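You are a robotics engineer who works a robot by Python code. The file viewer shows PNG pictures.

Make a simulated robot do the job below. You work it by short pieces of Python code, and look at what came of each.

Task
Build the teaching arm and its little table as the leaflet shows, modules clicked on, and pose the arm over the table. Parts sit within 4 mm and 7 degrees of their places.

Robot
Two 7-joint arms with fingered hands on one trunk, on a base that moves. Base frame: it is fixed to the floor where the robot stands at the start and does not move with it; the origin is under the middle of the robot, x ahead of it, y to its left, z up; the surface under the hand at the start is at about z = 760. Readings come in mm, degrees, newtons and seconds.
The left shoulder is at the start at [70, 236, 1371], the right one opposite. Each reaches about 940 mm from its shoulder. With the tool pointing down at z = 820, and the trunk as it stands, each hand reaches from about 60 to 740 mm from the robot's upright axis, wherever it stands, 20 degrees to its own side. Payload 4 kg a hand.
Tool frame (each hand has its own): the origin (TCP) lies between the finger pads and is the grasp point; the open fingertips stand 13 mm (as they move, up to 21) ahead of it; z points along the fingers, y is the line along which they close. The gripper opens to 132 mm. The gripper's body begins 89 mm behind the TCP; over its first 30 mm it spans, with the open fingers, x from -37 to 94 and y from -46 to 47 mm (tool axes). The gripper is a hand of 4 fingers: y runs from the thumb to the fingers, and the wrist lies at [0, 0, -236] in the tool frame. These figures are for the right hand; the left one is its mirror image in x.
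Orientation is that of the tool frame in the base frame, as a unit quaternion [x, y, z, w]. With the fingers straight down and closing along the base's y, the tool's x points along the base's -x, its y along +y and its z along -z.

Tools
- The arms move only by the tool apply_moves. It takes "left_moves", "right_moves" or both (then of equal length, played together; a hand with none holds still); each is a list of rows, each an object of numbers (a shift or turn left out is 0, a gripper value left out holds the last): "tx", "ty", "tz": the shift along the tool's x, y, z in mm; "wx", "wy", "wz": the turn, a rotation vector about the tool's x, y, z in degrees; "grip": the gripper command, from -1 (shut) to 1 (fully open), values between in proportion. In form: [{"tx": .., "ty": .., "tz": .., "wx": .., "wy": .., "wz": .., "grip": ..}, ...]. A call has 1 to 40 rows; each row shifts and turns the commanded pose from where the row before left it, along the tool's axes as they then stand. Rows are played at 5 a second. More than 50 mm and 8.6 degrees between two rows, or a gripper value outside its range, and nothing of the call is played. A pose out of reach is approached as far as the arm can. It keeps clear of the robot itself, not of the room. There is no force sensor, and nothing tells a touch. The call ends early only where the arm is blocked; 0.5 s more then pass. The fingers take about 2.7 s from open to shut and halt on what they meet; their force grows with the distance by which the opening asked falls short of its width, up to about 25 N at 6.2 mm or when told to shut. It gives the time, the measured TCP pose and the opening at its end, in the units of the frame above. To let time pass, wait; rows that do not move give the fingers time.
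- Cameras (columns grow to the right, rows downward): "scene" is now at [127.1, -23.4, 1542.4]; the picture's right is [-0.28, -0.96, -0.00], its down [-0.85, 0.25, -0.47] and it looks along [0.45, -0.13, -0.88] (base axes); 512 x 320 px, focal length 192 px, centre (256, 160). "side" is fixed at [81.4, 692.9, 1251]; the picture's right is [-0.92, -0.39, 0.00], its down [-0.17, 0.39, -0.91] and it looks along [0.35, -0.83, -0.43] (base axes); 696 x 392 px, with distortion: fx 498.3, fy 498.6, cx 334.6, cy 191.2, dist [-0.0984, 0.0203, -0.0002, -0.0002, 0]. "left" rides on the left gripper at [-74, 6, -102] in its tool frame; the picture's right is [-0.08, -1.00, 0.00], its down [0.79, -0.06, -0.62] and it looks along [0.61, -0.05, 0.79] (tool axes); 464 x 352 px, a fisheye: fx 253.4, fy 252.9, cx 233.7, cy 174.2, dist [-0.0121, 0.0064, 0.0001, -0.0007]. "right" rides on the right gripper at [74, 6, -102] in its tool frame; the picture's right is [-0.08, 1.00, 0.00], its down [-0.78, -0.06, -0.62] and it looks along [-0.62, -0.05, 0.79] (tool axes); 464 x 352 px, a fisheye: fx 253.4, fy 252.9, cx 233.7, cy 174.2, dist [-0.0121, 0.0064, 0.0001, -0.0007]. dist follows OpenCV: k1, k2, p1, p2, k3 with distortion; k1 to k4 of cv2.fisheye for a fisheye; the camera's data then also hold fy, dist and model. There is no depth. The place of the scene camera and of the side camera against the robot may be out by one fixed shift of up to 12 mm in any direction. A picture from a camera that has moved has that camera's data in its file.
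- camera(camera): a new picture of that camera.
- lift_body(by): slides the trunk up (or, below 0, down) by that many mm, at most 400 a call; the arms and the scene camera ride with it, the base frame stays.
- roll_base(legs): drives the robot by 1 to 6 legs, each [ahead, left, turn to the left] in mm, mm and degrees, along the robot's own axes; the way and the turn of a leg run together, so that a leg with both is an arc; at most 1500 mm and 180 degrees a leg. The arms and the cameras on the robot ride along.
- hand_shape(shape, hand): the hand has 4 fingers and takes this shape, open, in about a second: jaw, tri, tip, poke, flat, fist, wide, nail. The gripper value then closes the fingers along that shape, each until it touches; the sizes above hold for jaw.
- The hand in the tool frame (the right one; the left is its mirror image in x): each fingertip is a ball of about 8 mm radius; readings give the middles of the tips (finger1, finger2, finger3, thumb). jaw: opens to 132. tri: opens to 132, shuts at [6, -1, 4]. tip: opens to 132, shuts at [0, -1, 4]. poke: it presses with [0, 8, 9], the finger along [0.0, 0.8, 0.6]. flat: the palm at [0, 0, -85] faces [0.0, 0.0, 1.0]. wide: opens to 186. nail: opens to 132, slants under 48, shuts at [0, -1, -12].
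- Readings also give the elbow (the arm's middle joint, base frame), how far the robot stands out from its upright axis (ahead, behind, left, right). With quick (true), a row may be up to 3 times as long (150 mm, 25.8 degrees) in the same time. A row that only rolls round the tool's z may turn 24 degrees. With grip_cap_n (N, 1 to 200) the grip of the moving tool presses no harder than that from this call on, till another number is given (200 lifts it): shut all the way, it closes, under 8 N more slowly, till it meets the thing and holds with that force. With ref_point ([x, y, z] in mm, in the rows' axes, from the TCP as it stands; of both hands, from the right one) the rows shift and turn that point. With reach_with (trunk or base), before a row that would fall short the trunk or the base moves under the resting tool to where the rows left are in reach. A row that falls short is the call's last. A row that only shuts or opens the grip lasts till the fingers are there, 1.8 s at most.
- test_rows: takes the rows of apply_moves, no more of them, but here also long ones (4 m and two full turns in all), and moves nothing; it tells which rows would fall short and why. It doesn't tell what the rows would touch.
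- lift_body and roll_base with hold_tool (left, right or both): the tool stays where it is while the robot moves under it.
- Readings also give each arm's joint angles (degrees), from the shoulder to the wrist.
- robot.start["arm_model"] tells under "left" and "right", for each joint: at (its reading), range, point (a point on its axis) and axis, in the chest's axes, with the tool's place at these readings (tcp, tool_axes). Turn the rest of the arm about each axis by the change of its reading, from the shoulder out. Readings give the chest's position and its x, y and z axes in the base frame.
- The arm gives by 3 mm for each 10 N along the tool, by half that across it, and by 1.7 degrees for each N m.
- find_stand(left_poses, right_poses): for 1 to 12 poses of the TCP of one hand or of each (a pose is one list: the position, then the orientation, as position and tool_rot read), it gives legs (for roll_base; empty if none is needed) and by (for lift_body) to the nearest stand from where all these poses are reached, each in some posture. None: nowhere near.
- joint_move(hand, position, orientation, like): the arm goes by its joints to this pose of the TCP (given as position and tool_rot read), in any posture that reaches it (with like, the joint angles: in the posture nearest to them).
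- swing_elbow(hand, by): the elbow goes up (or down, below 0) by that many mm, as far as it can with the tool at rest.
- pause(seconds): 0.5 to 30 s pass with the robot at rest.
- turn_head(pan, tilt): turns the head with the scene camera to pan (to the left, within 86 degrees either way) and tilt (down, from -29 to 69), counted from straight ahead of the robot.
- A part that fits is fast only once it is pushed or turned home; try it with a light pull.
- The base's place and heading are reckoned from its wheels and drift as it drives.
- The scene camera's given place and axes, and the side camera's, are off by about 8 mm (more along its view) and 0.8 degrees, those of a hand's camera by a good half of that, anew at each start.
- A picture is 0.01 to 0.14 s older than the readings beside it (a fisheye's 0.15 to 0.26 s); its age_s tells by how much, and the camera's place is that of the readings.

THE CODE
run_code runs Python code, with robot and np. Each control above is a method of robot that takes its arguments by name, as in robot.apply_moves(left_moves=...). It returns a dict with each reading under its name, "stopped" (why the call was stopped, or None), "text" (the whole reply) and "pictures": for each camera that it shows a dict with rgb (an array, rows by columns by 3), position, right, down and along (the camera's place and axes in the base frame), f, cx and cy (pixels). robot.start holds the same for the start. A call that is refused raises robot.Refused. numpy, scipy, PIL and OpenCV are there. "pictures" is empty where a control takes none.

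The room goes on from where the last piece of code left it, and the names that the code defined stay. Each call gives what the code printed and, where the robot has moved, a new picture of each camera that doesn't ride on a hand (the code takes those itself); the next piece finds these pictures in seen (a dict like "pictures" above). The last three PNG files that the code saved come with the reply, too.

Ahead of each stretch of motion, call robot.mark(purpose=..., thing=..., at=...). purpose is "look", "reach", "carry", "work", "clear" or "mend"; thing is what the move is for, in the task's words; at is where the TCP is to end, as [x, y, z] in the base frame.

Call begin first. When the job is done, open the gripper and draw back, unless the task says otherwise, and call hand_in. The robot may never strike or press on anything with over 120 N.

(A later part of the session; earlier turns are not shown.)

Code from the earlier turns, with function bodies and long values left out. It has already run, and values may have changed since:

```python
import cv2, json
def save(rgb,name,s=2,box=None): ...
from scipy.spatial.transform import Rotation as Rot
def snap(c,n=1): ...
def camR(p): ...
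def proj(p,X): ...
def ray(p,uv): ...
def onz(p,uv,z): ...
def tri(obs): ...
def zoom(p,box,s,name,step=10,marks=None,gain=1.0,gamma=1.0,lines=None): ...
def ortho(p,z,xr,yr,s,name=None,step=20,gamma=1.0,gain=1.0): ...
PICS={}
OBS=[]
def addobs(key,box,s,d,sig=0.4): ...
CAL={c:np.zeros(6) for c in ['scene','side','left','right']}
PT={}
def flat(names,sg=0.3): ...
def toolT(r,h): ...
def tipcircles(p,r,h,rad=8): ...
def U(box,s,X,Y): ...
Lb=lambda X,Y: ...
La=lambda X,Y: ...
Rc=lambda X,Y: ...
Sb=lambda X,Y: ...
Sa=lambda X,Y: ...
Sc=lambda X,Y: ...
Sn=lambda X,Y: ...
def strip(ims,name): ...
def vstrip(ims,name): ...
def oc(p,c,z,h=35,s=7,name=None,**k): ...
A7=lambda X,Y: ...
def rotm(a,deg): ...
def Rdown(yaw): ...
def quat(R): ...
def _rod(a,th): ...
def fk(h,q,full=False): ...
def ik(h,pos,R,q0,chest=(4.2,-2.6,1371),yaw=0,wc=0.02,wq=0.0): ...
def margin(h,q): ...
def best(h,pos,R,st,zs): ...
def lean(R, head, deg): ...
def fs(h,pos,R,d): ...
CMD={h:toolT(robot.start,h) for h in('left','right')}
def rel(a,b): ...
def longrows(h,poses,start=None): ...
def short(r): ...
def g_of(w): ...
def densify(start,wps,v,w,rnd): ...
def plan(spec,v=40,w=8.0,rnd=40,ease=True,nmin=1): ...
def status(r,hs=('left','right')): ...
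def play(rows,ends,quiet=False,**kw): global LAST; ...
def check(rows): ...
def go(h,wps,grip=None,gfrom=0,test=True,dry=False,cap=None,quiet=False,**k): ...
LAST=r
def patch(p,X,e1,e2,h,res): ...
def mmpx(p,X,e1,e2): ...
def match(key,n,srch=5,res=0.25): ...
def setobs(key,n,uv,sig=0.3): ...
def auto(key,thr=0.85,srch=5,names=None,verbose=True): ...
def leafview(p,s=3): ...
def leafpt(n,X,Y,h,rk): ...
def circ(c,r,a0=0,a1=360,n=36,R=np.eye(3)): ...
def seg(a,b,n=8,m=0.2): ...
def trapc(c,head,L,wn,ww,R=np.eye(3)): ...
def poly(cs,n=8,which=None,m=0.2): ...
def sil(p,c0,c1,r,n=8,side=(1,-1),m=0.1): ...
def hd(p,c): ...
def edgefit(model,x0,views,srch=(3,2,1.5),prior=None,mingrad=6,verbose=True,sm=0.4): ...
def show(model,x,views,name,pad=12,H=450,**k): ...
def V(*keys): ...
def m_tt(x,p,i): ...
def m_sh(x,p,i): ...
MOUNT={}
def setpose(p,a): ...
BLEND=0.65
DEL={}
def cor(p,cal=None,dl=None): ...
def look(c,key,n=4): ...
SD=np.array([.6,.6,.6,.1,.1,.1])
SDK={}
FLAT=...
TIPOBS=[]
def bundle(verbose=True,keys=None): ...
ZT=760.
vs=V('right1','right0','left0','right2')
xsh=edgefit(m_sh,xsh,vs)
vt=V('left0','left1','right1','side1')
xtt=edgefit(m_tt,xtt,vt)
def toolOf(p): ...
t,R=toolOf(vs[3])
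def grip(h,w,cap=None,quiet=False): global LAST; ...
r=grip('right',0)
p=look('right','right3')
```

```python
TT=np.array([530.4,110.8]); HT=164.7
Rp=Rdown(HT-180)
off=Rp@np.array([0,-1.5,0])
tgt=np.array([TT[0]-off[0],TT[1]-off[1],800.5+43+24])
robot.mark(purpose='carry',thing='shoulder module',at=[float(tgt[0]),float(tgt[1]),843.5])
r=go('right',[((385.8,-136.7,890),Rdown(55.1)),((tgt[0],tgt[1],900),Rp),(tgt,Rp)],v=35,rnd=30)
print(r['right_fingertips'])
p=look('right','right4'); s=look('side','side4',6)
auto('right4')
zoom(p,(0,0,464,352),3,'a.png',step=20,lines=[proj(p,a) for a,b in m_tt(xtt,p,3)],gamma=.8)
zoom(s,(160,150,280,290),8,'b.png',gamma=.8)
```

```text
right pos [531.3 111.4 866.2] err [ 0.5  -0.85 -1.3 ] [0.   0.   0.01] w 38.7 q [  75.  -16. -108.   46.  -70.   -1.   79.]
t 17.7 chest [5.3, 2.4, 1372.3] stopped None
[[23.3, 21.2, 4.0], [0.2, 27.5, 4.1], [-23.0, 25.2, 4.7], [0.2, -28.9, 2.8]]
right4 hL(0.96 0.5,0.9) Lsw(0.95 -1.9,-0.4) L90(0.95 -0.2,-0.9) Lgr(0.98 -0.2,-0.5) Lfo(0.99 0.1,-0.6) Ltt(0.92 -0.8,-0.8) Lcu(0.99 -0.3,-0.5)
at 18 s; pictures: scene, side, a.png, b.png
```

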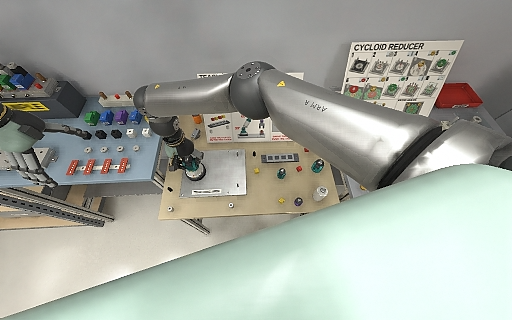

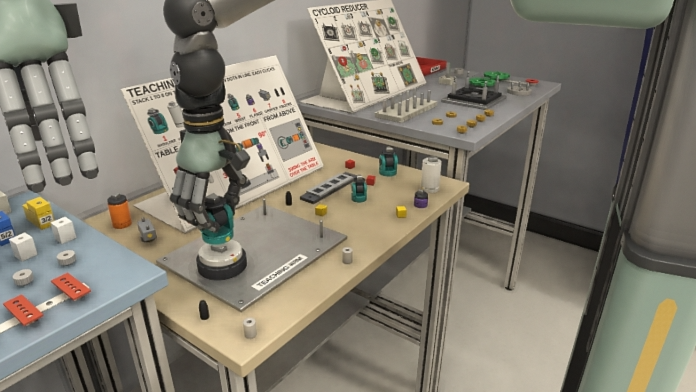

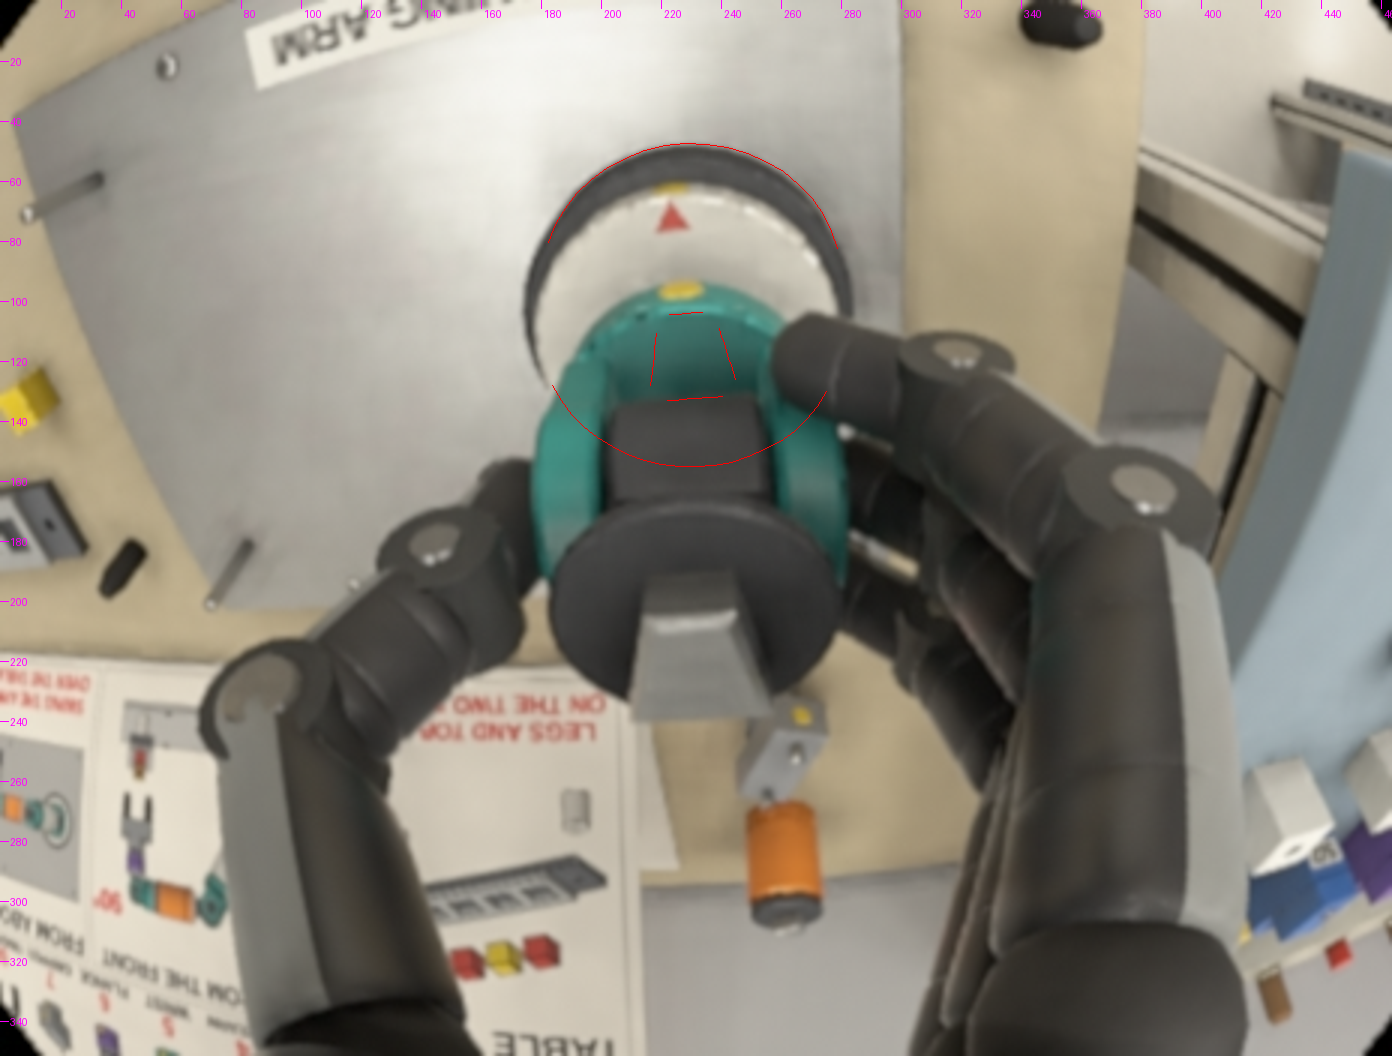

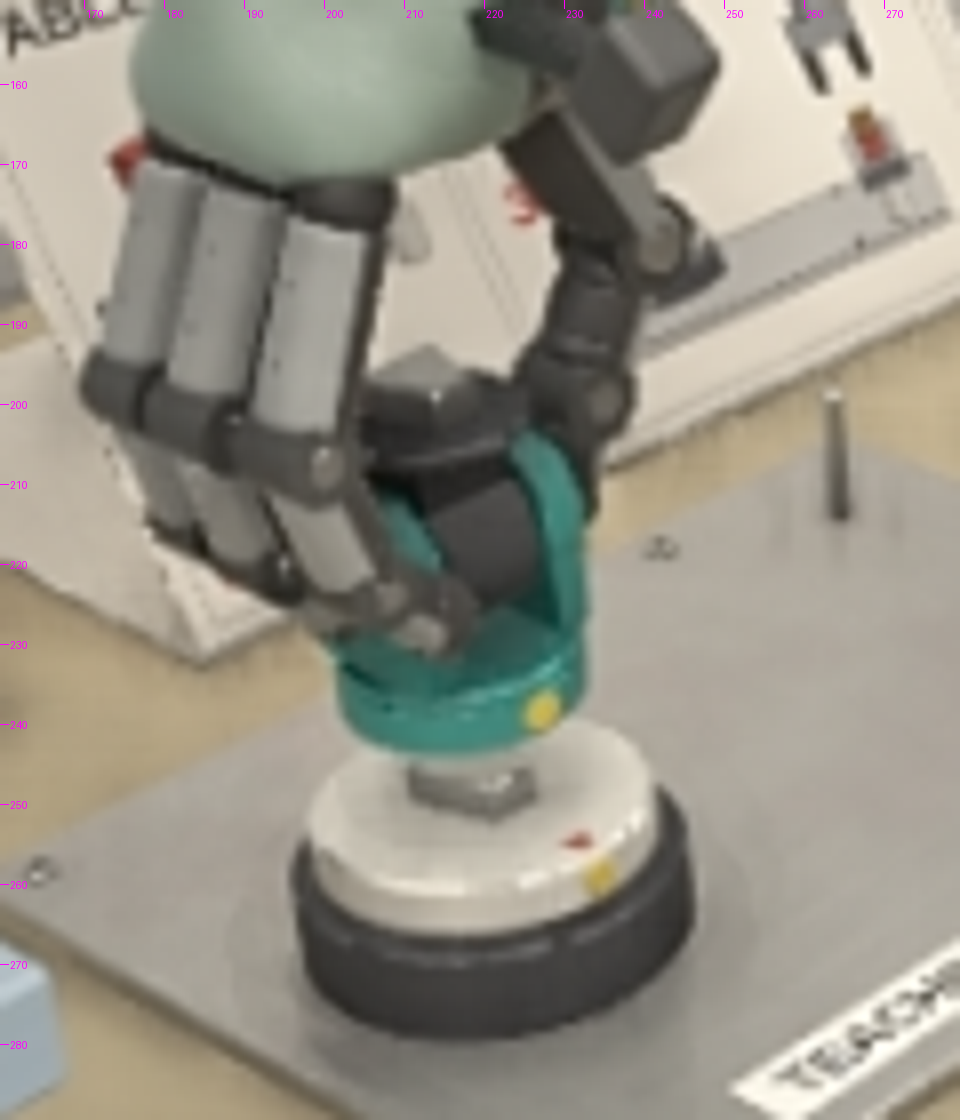

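```python
addobs('right4',(0,0),3,dict(stF=(28,213),stFb=(99,179),stB=(211,604),stBb=(250,544),sFR=(166,66),sBR=(354,583),tri=(672,221)),0.5)
auto('right3'); bundle()
def PR(x): return Rot.from_rotvec(np.radians([x[4],x[5],0])).as_matrix()
def m_tt2(x,p,i):
    cx,cy=x[:2]; a=hd(p,(cx,cy,0))
    if p['name']=='side': return [circ((cx,cy,769),x[3],a-75,a+75,20),circ((cx,cy,803),x[2],a+60,a+120,8),circ((cx,cy,803),x[2],a-120,a-60,8)]
    return [circ((cx,cy,x[4]),x[3],a-85,a+85,30),circ((cx,cy,802),x[2],a+55,a+100,10),circ((cx,cy,802),x[2],a-100,a-55,10)]
vs=V('right4','side4')
x2=edgefit(m_tt2,[530.4,110.8,35.3,41,790],vs); a=show(m_tt2,x2,vs,None)
def m_shp(x,p,i):
    c=np.array(x[:3]); R=PR(x); z=R[:,2]; a=hd(p,c)
    if p['name']=='side': return [circ(c+z*1,25.6,a-80,a+80,20,R)]+sil(p,c+z*2,c+z*11,25.9,5)+[circ(c+z*11.5,25.3,a-10,a+70,10,R)]
    return [circ(c+z*1,25.6,a-42,a+42,16,R),circ(c+z*65.5,20.2,a+85,a+140,10,R),circ(c+z*65.5,20.2,a-140,a-85,10,R)]+poly(trapc(c+z*74.5,x[3],19.16,10.69,19.12,R),which=[2],n=10,m=.1)+poly(trapc(c+z*74,x[3],20,11.6,20.4,R),which=[1,3],n=8,m=.15)
print('ref'); xr=edgefit(m_shp,[385.55,-136.7,760,235,0,0],V('right2'),prior=[9,9,.1,30,.1,.1]); show(m_shp,xr,V('right2'),'b.png')
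xp=edgefit(m_shp,[531,111,826,164.7,0,0],vs,srch=(5,3,2,1.5),prior=[9,9,5,30,9,9]); b=show(m_shp,xp,vs,None)
vstrip([a,b],'a.png')
```

```text
right3 k1(0.98 -1.1,0.0) k2(0.98 -1.1,0.2) hL(0.95 -1.2,-0.4)
scene [ 4.73  4.55 10.58 -0.11  1.12  1.11] +- [4.57 5.75 1.95 0.39 0.31 0.17]
side [ 6.8   1.6   0.27 -0.41  0.14  0.59] +- [2.   1.96 1.79 0.1  0.12 0.11]
left [-1.38 -0.34  4.51 -0.45 -0.01  0.44] +- [0.78 0.61 0.87 0.13 0.12 0.12]
right [ 1.97 -3.31  2.61 -0.32 -0.15  0.44] +- [0.49 0.46 0.8  0.09 0.1  0.1 ]
left1 14 med 0.56 max 0.99 [-0.02 -0.09  0.35  0.05 -0.04 -0.02]
{'stF': [412.9, -43.3, 803.1], 'stB': [555.8, -81.6, 803.2], 'tri': [501.4, 117.6, 803.4], 'y1': [456.6, -141.0, 777.7]} [0.58 0.56 0.89]
[530.23 110.09  35.86  41.46 789.42] med res px 0.12 n 74
ref
[ 385.47 -137.21  760.    236.97   -0.01    0.01] med res px 0.17 n 56
[531.85 110.49 827.13 163.36  -1.3   -0.16] med res px 0.22 n 95
at 18 s; pictures: b.png, a.png
```

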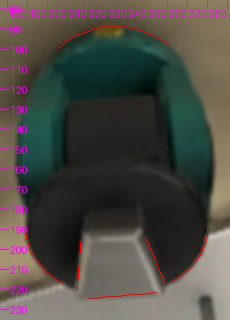

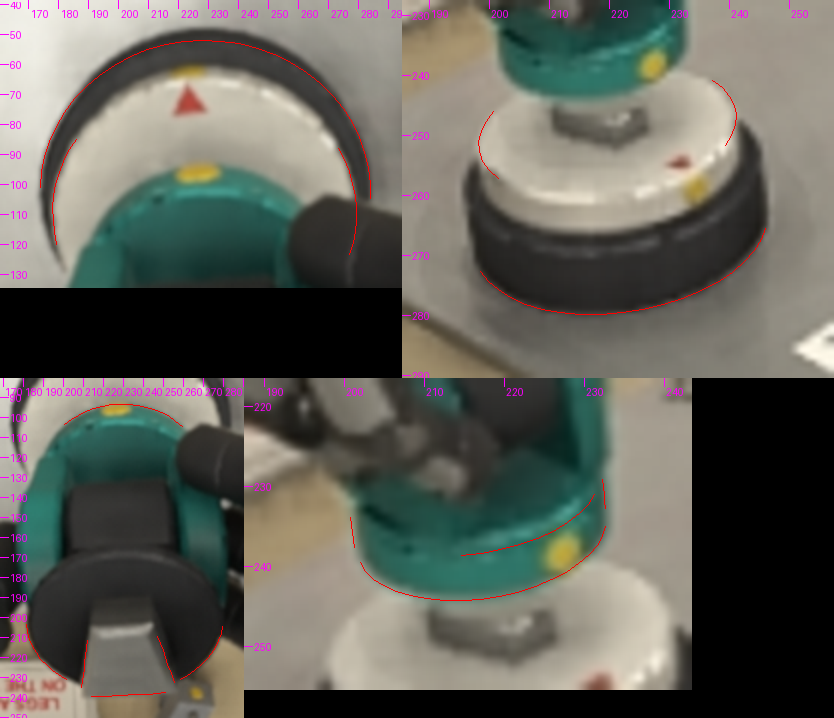

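```python
def dotpos(p,box,ref=(200,170,60)):
    x0,y0,x1,y1=[int(v) for v in box]; a=np.asarray(p['rgb'],float)[y0:y1,x0:x1]
    w=np.minimum(a[...,0],a[...,1])-a[...,2]; w=np.clip(w-(w.max()+np.median(w))/2,0,None); w=np.minimum(w,w.max()*.6)
    yy,xx=np.mgrid[y0:y1,x0:x1]; return np.array([(w*xx).sum(),(w*yy).sum()])/w.sum()
def dothead(p,uv,c,r):
    d=ray(p,uv); o=p['position'][:2]-np.array(c[:2]); A=d[:2]@d[:2]; B=o@d[:2]; D=B*B-A*(o@o-r*r); t=(-B-np.sqrt(max(D,0)))/A
    X=p['position']+t*d; return np.degrees(np.arctan2(X[1]-c[1],X[0]-c[0]))%360,X[2]
p=cor(PICS['right4']); print(dothead(p,dotpos(p,(214,90,240,103)),xp,26),dothead(p,dotpos(p,(212,58,236,66)),x2,36))
p=cor(PICS['right2']); print(dothead(p,dotpos(p,(220,88,242,96)),xr,26))
def move_part(h,c,Rpart,c2,Rpart2):
    # commanded pose that takes a held part from (c,Rpart) to (c2,Rpart2)
    D=Rpart2@Rpart.T; t,R=CMD[h]; return (np.array(c2,float)+D@(t-np.array(c[:3])),D@R)
def Rz(a): return rotm([0,0,1],a)
Rpart=PR(xp)@Rz(162.7)
w1=move_part('right',xp[:3],Rpart,(530.25,110.1,815),Rz(165.1)); w2=move_part('right',xp[:3],Rpart,(530.25,110.1,805.5),Rz(165.1))
print(w1[0],w2[0])
```

```text
(np.float64(162.64244614628078), np.float64(833.4766667081068)) (np.float64(164.2858181509471), np.float64(798.9968128582332))
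(np.float64(232.99481216162027), np.float64(766.4118610113344))
[529.27 110.9  855.4 ] [529.27 110.9  845.9 ]
at 18 s; pictures: none, as the robot has not moved
```

```python
r=go('right',[w1],v=10,quiet=True); r=go('right',[w2],v=4)
print(r['right_fingertips'])
p=look('right','right5'); s=look('side','side5',6); auto('right5'); 
vs=V('right5','side5')
xq=edgefit(m_shp,[530.25,110.1,805.5,165,0,0],vs,srch=(5,3,2,1.5),prior=[9,9,5,30,9,9])
strip([zoom(p,(150,50,330,260),5,None,lines=[proj(p,a) for a,b in m_shp(xq,p,0)],gamma=.8),zoom(s,(185,190,260,290),10,None,gamma=.8)],'a.png')
```

```text
right pos [528.8 111.3 846.2] err [-0.47  0.4   0.3 ] [ 0.12  0.09 -0.07] w 38.7 q [  73.  -15. -109.   45.  -67.   -1.   75.]
t 19.7 chest [5.5, 2.5, 1372.3] stopped None
[[23.3, 21.2, 4.0], [0.2, 27.5, 4.1], [-23.0, 25.2, 4.7], [0.2, -28.9, 2.8]]
right5 L90(0.95 -2.1,-2.1) Lgr(0.99 -1.9,-1.9) Lfo(0.99 -1.9,-2.0) Lcu(1.00 -1.8,-1.8)
[530.08 110.83 805.94 165.65  -0.04  -1.34] med res px 0.19 n 97
at 20 s; pictures: scene, side, a.png
```

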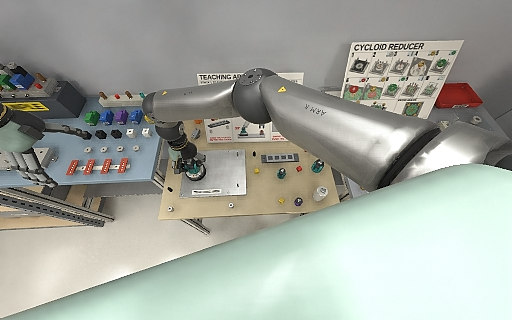

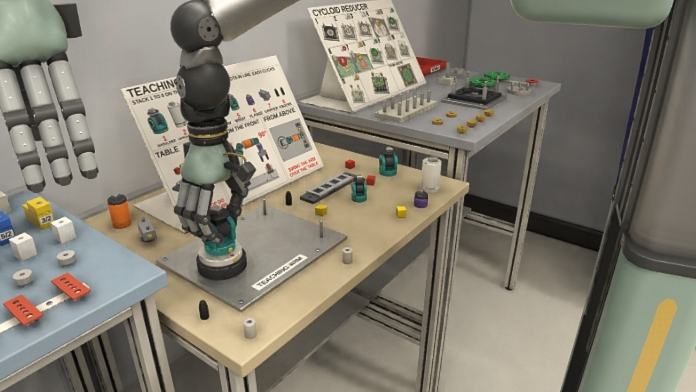

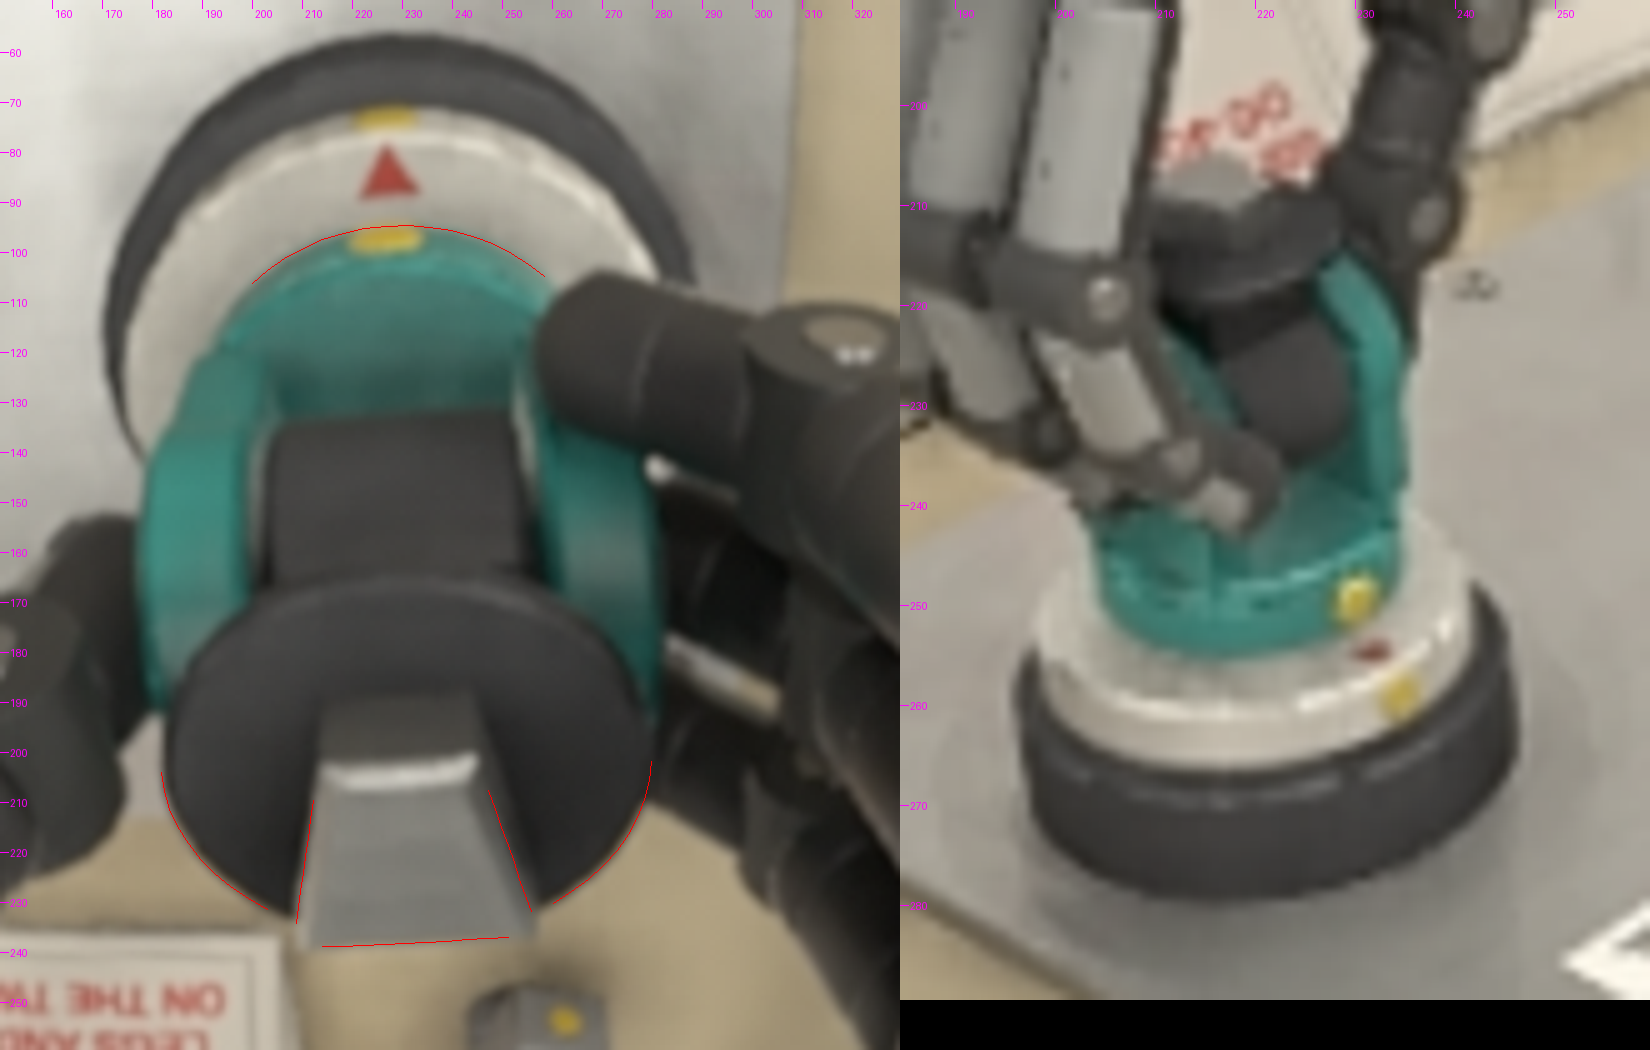

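```python
def dz(h,d,v=3,quiet=False,**k):
    t,R=CMD[h]; return go(h,[(t+[0,0,d],R)],v=v,quiet=quiet,ease=False,test=False,**k)
robot.mark(purpose='work',thing='press the shoulder home',at=[529.3,110.9,838])
r=dz('right',-9)
print(r['right_fingertips'])
p=look('right','right6'); s=look('side','side6',6); auto('right6'); bundle(False)
vs=V('right6','side6')
xq=edgefit(m_shp,[530.25,110.1,803,165,0,0],vs,srch=(5,3,2,1.5),prior=[9,9,5,30,9,9])
strip([zoom(p,(150,50,330,260),5,None,lines=[proj(vs[0],a) for a,b in m_shp(xq,vs[0],0)],gamma=.8),zoom(s,(185,190,260,290),10,None,gamma=.8)],'a.png')
print(toolOf(cor(PICS['right5']))[0],toolOf(cor(PICS['right6']))[0])
```

```text
right pos [530.6 111.6 841.7] err [1.33 0.7  4.8 ] [ 0.01  0.11 -0.2 ] w 38.8 q [  72.  -16. -110.   43.  -66.   -0.   74.]
t 20.7 chest [3.9, 3.0, 1373.5] stopped None
[[23.3, 21.2, 4.0], [0.2, 27.5, 4.1], [-23.0, 25.2, 4.7], [0.2, -28.9, 2.8]]
right6 L90(0.96 -0.6,0.5) Lgr(0.99 -0.5,0.4) Lfo(0.99 -0.9,0.4) Lcu(1.00 -0.3,0.2)
[529.91 111.61 802.09 165.85   0.34   1.06] med res px 0.12 n 93
[528.94 110.68 846.58] [530.17 111.57 841.3 ]
at 21 s; pictures: scene, side, a.png
```

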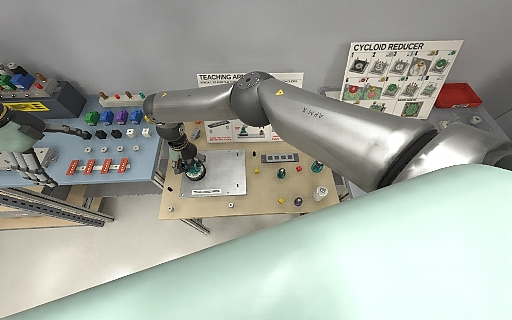

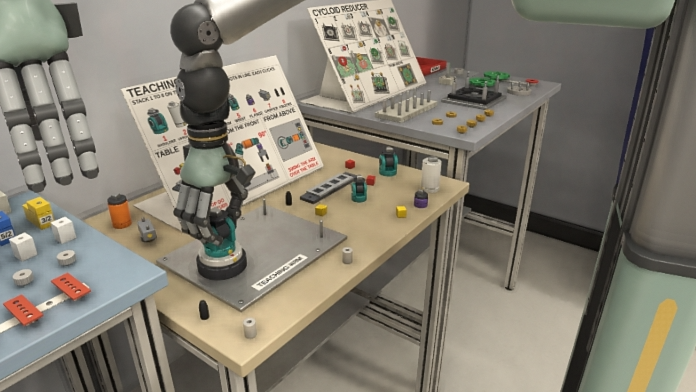

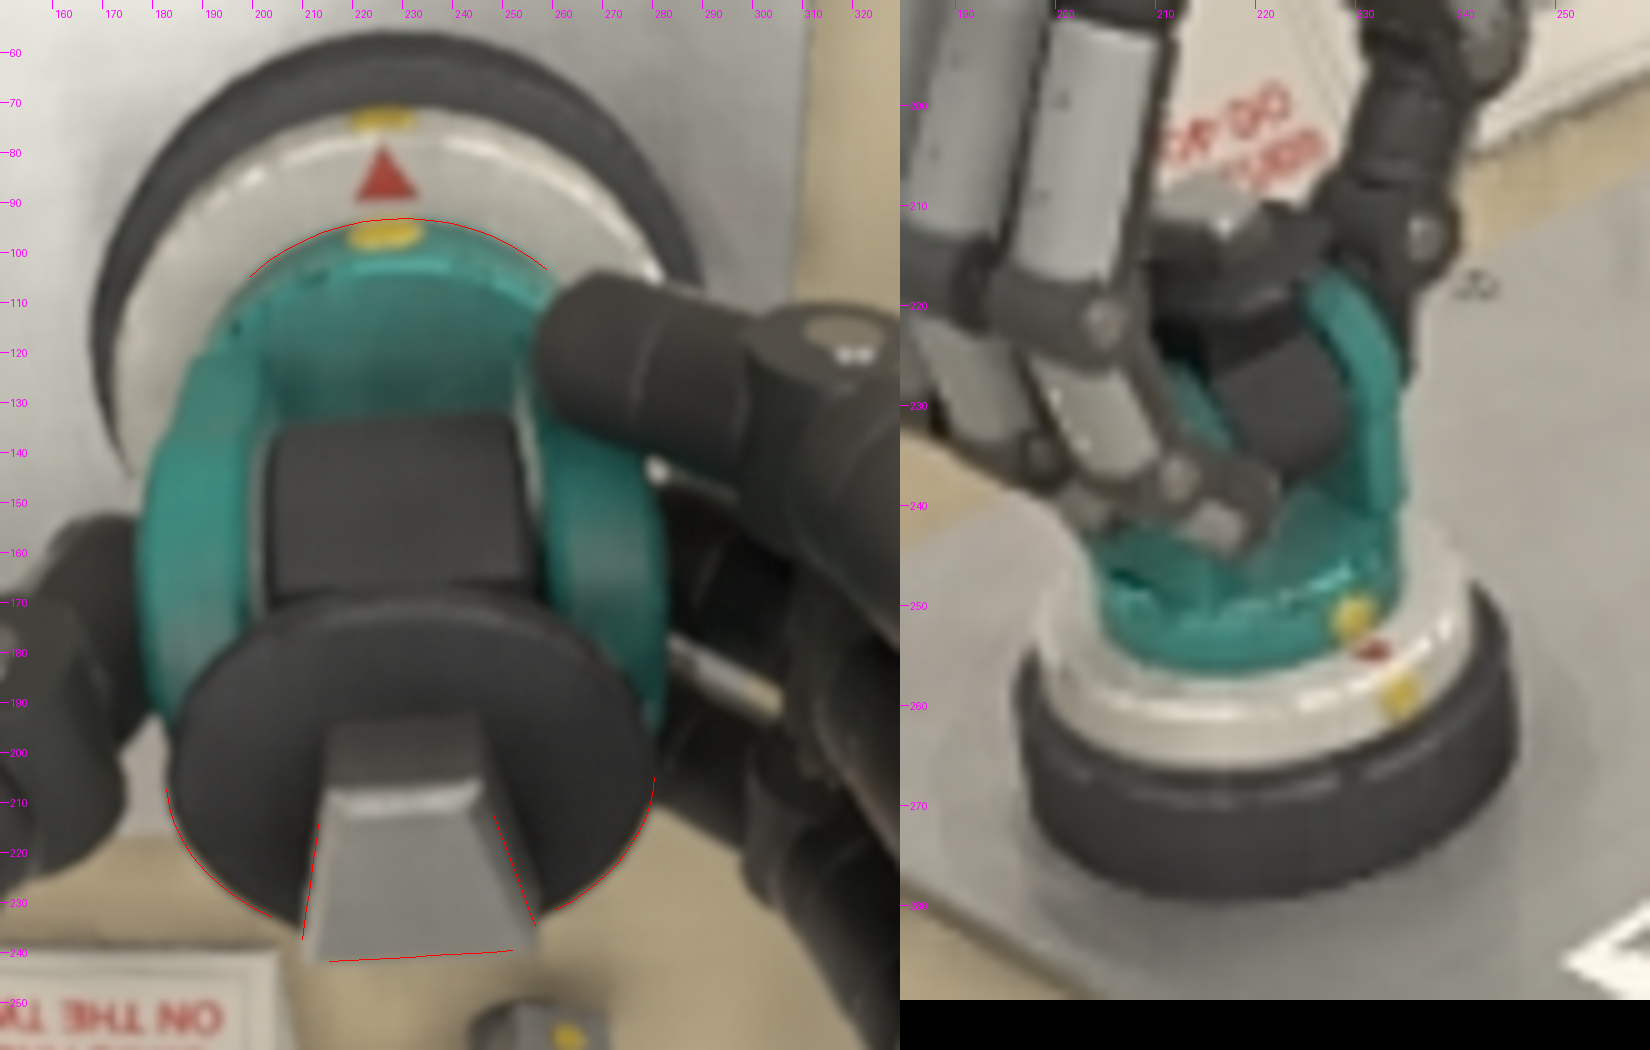

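```python
def shift(p0,p1,box,up=8):
    x0,y0,x1,y1=[int(v) for v in box]; m=4
    A=cv2.resize(np.asarray(p0['rgb'],np.float32)[y0:y1,x0:x1],None,fx=up,fy=up,interpolation=cv2.INTER_CUBIC)
    B=cv2.resize(np.asarray(p1['rgb'],np.float32)[y0-m:y1+m,x0-m:x1+m],None,fx=up,fy=up,interpolation=cv2.INTER_CUBIC)
    M=cv2.matchTemplate(B,A,cv2.TM_CCOEFF_NORMED); i,j=np.unravel_index(M.argmax(),M.shape); return np.array([j/up-m,i/up-m]),round(float(M.max()),3)
robot.mark(purpose='work',thing='light pull on the shoulder',at=[529.3,110.9,845])
r=dz('right',8.3,v=4.2)
p=look('right','right7'); s=look('side','side7',6); auto('right7'); bundle(False)
print('ring',shift(PICS['side6'],PICS['side7'],(204,248,229,259)),'hand',shift(PICS['side6'],PICS['side7'],(192,200,210,225)),'ring 5->6',shift(PICS['side5'],PICS['side6'],(204,246,229,257)))
print(toolOf(cor(PICS['right7']))[0])
```

```text
right pos [530.9 111.3 840.4] err [ 1.63  0.4  -4.8 ] [ 0.14  0.21 -0.07] w 38.7 q [  73.  -15. -109.   44.  -67.   -1.   75.]
t 21.4 chest [8.1, 3.7, 1372.5] stopped None
right7 L90(0.95 -1.7,-1.2) Lgr(0.99 -1.7,-0.9) Lfo(0.99 -1.5,-1.0) Lcu(1.00 -1.6,-0.9)
ring (array([0., 0.]), 0.988) hand (array([-0.12, -0.5 ]), 0.995) ring 5->6 (array([-0.5 ,  1.62]), 0.874)
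[531.   110.62 841.42]
at 21 s; pictures: scene, side
```

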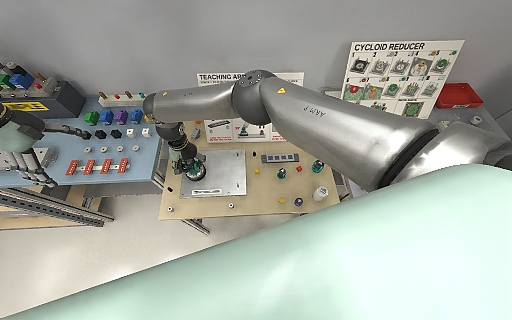

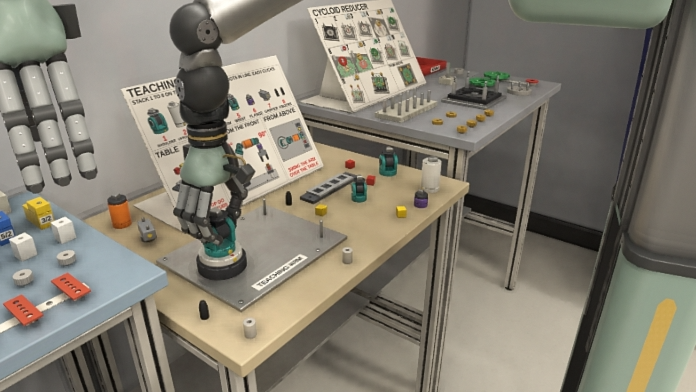

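```python
def crop(p,X,h=14,s=14,**k):
    u=proj(p,X)[0]; return zoom(p,(u[0]-h,u[1]-h,u[0]+h,u[1]+h),s,None,**k)
look('scene','scene7',8); look('left','left7',6)
a=strip([crop(cor(PICS[k]),(275,-348,825),gamma=1.5) for k in('side7','scene7','left7')]+[oc(cor(PICS['side7']),(275,-348),836,28,7,gamma=1.5)],None)
b=strip([crop(cor(PICS[k]),(814,56,815),h,s) for k,h,s in(('side7',14,14),('left7',14,14),('right4',14,14))]+[oc(cor(PICS['left7']),(814,56),826,28,7)],None)
vstrip([a,b],'a.png')
```

```text
at 21 s; pictures: a.png
```

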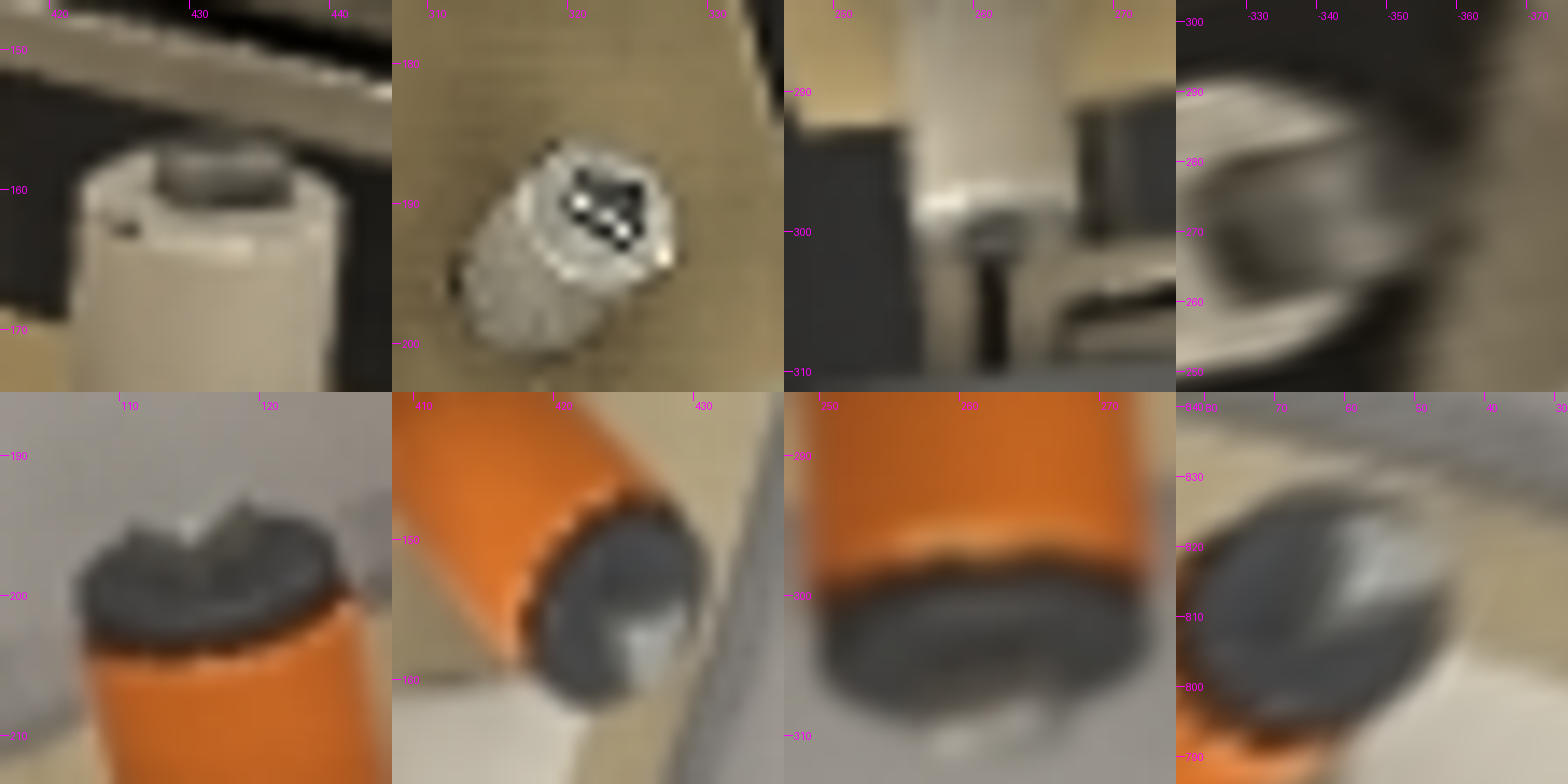

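```python
robot.mark(purpose='clear',thing='shoulder module',at=[529.3,110.9,920])
t,R=CMD['right']
rows,ends=plan({'right':dict(wps=[(t+[0,0,-3],R)],grip=72)}); rows['right']+=[{'grip':g_of(72)}]; r=play(rows,ends)
robot.mark(purpose='reach',thing='upper arm module',at=[275,-348,920])
r=go('right',[((t[0],t[1],930),R),((400,-120,950),Rdown(35)),((275,-348,940),Rdown(90)),((275,-348,915),Rdown(90))],v=45,rnd=30)
p=look('right','right8'); s=look('side','side8',6); auto('right8')
zoom(p,(0,0,464,352),3,'a.png',step=20,gamma=.9)
```

```text
right pos [529.5 110.6 842.2] err [ 0.23 -0.3   0.  ] [ 0.12  0.09 -0.07] w 43.7 q [  73.  -15. -109.   44.  -67.   -1.   75.]
t 22.3 chest [6.1, 2.6, 1373.8] stopped None
right pos [ 275.9 -349.6  913.6] err [ 0.9 -1.6 -1.4] [-0.16  0.   -0.08] w 72.1 q [  88.   81. -124.  135.  -63.  -25.  -42.]
t 26.4 chest [5.9, 0.1, 1369.2] stopped None
right8 k1(0.98 -0.9,-3.0) k2(0.99 -0.5,-2.4) k3(0.99 -0.4,-1.9) k4(0.99 -0.1,-1.3) hR(0.97 -0.3,-1.0) Lsw(0.99 1.0,-0.9) Lcu(0.99 2.3,-1.8)
at 26 s; pictures: scene, side, a.png
```

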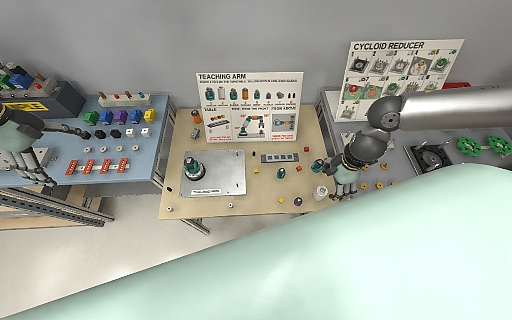

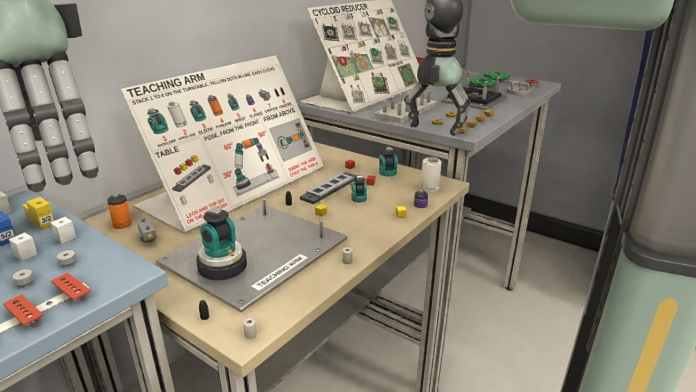

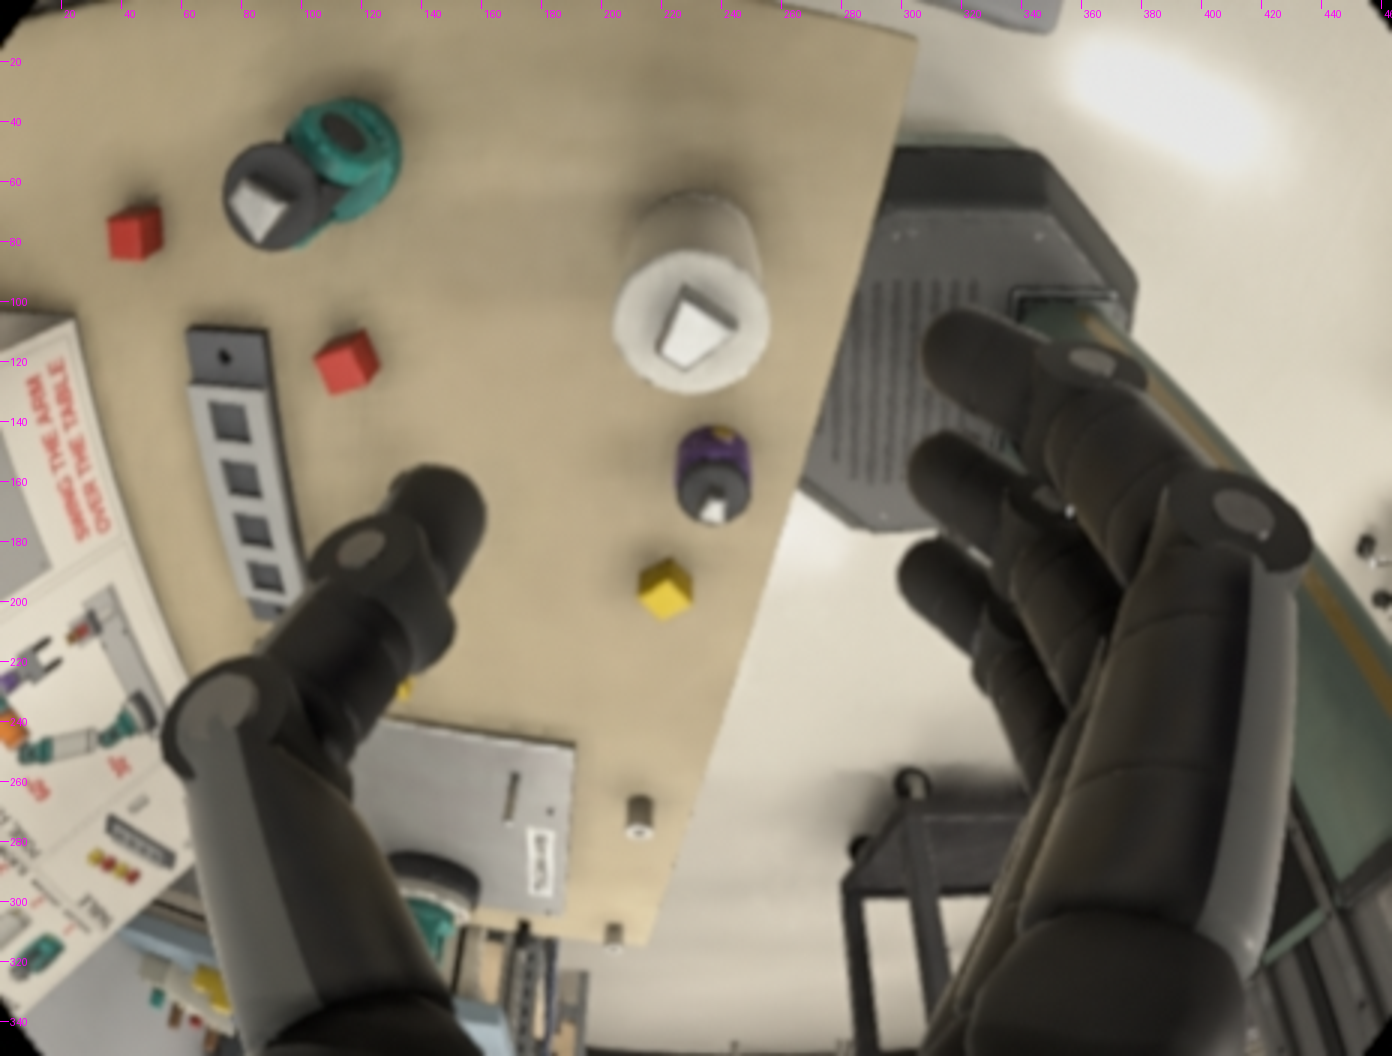

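```python
addobs('right8',(0,0),3,dict(stF=(510,821),stFb=(515,777),sFR=(551,811),pFR=(575,746),legM=(640,832),y2=(665,598),r1=(341,370),r2=(130,241),lBR=(75,317)),0.6)
bundle()
def m_cyl(x,p,i):
    cx,cy,h,zp,L,wn,ww,zd,rd,rb=x; a=hd(p,(cx,cy,0))
    if p['name']=='side': return sil(p,(cx,cy,ZT+5),(cx,cy,zd-8),rb,10)
    return [circ((cx,cy,zd-1),rd,a+75,a+285,30),circ((cx,cy,ZT+1),rb,a-50,a+50,10)]+poly(trapc((cx,cy,zp),h,L,wn,ww))
vs=V('right8','side8'); p=vs[0]
cs=[onz(p,U((0,0),3,*q),837) for q in[(686,301),(735,331),(684,371),(657,345)]]; print(np.array(cs))
c=np.mean(cs,0); d=(cs[2]+cs[3]-cs[0]-cs[1]); h0=np.degrees(np.arctan2(d[1],d[0]))
xua=edgefit(m_cyl,[c[0],c[1],h0,837,17,9.5,17,830,20,20],vs,prior=[9,9,30,3,9,9,9,3,9,9])
a=show(m_cyl,xua,vs,None)
b=strip([oc(p,(275,-348),837,28,7),oc(p,(392,-398),827,28,7),oc(p,(276,-257),796,20,10),crop(vs[1],(530,110,835),35,6)],None)
vstrip([a,b],'a.png')
```

```text
scene [ 5.56  4.2  11.13 -0.12  1.03  1.05] +- [4.56 5.75 1.89 0.39 0.31 0.16]
side [ 7.92  1.62  0.08 -0.43  0.04  0.6 ] +- [1.9  1.93 1.7  0.1  0.11 0.1 ]
left [-1.52 -0.42  4.65 -0.41  0.02  0.38] +- [0.77 0.6  0.84 0.12 0.12 0.11]
right [ 2.12 -3.45  2.75 -0.44 -0.16  0.37] +- [0.46 0.45 0.76 0.08 0.09 0.09]
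left1 14 med 0.52 max 0.98 [-0.05 -0.09  0.29  0.04 -0.03 -0.  ]
{'stF': [413.3, -43.0, 802.7], 'stB': [556.4, -81.1, 802.8], 'tri': [501.6, 117.9, 803.1], 'y1': [457.3, -140.6, 777.1]} [0.53 0.54 0.87]
[[ 277.06 -354.61  837.  ]
 [ 265.53 -345.35  837.  ]
 [ 279.47 -335.01  837.  ]
 [ 285.59 -343.14  837.  ]]
[ 276.72 -344.4    49.74  837.37   15.21    7.82   15.09  830.17   20.45   21.3 ] med res px 0.19 n 89
at 26 s; pictures: a.png
```

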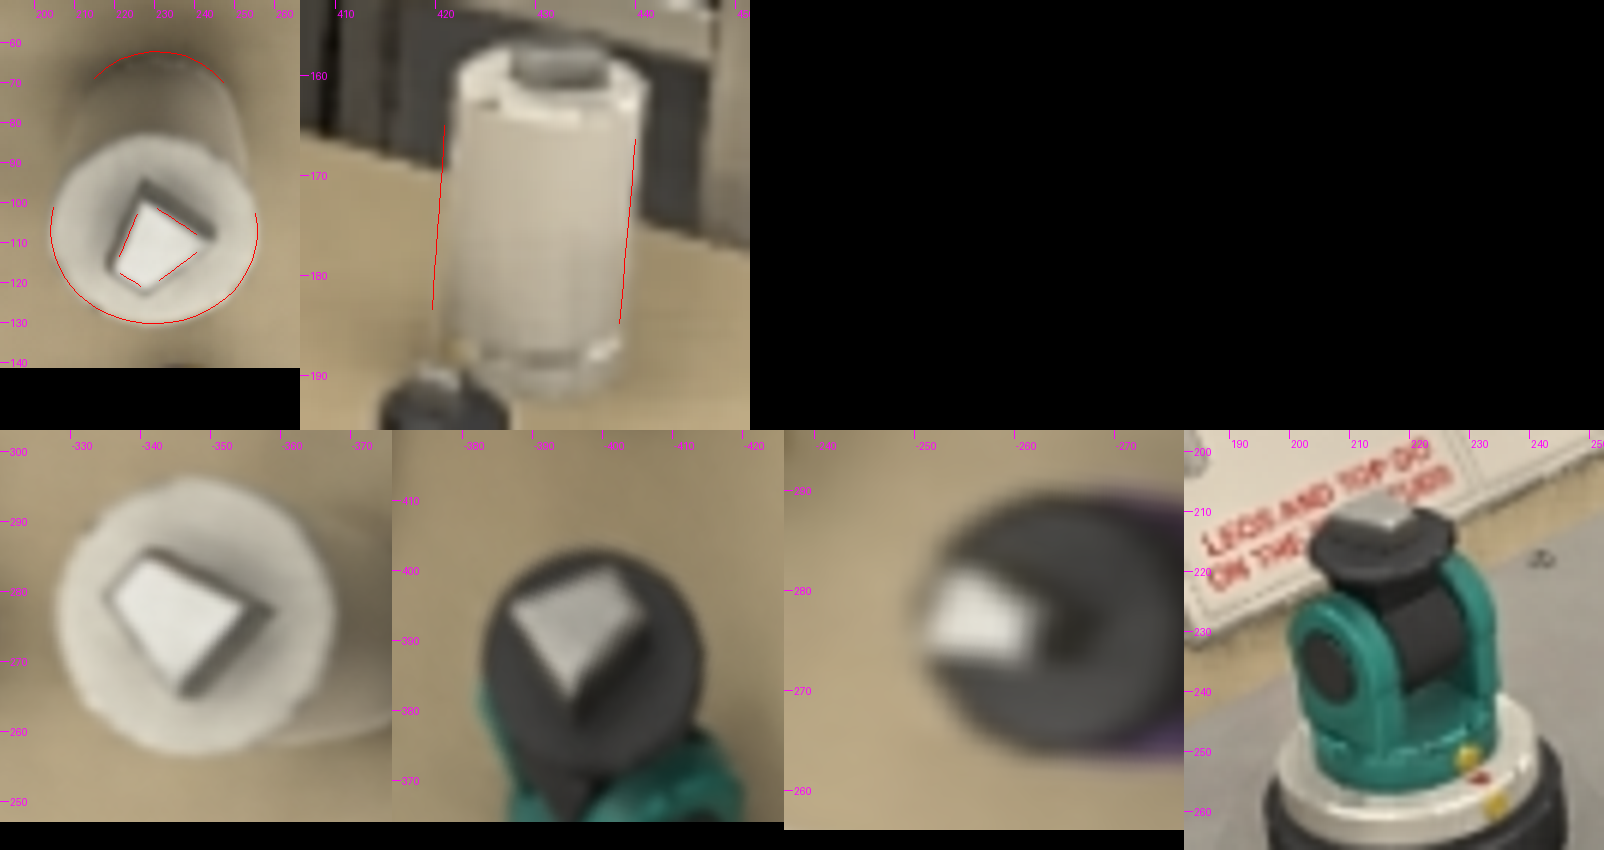

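```python
def m_cyl(x,p,i):
    cx,cy,h,zp,L,wn,ww,zd,rd,rb=x; a=hd(p,(cx,cy,0))
    if p['name']=='side': return [circ((cx,cy,zd-.7),rd,a+95,a+135,8),circ((cx,cy,zd-.7),rd,a-135,a-95,8)]+sil(p,(cx,cy,zd-25),(cx,cy,zd-4),rd,8)
    return [circ((cx,cy,zd-.7),rd,a+75,a+285,30),circ((cx,cy,ZT+1),rd,a-50,a+50,10)]+poly(trapc((cx,cy,zp),h,L,wn,ww))
vs=V('right8','side8')
xua=edgefit(m_cyl,[276.7,-344.4,49.7,838,15.2,7.8,15.1,830,20.3,20],vs,prior=[9,9,30,9,9,9,9,9,9,9]); show(m_cyl,xua,vs,'b.png')
robot.mark(purpose='reach',thing='upper arm module',at=[float(xua[0]),float(xua[1]),808])
r=go('right',[((xua[0],xua[1],860),Rdown(50)),((xua[0],xua[1],808),Rdown(50))],grip=64,v=30,rnd=15)
p=look('right','right9'); auto('right9'); bundle(False)
p=cor(PICS['right9'])
zoom(p,(100,40,380,280),5,'a.png',lines=tipcircles(p,r,'right')+[proj(p,a) for a,b in m_cyl(xua,p,0)],gamma=.9)
```

```text
[ 276.66 -344.73   49.89  838.12   15.15    7.82   14.96  830.39   20.42   20.  ] med res px 0.19 n 102
right pos [ 277.8 -343.5  807. ] err [ 1.14  1.23 -1.  ] [-0.2   0.16  0.31] w 64.4 q [  68.   70. -122.  120.  -44.  -30.  -12.]
t 29.1 chest [3.7, -0.3, 1370.4] stopped None
right9 k1(0.94 2.3,3.1) k2(0.96 2.4,2.8) k3(0.97 2.2,2.2) k4(0.91 1.5,2.6)
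at 29 s; pictures: scene, side, b.png, a.png
```

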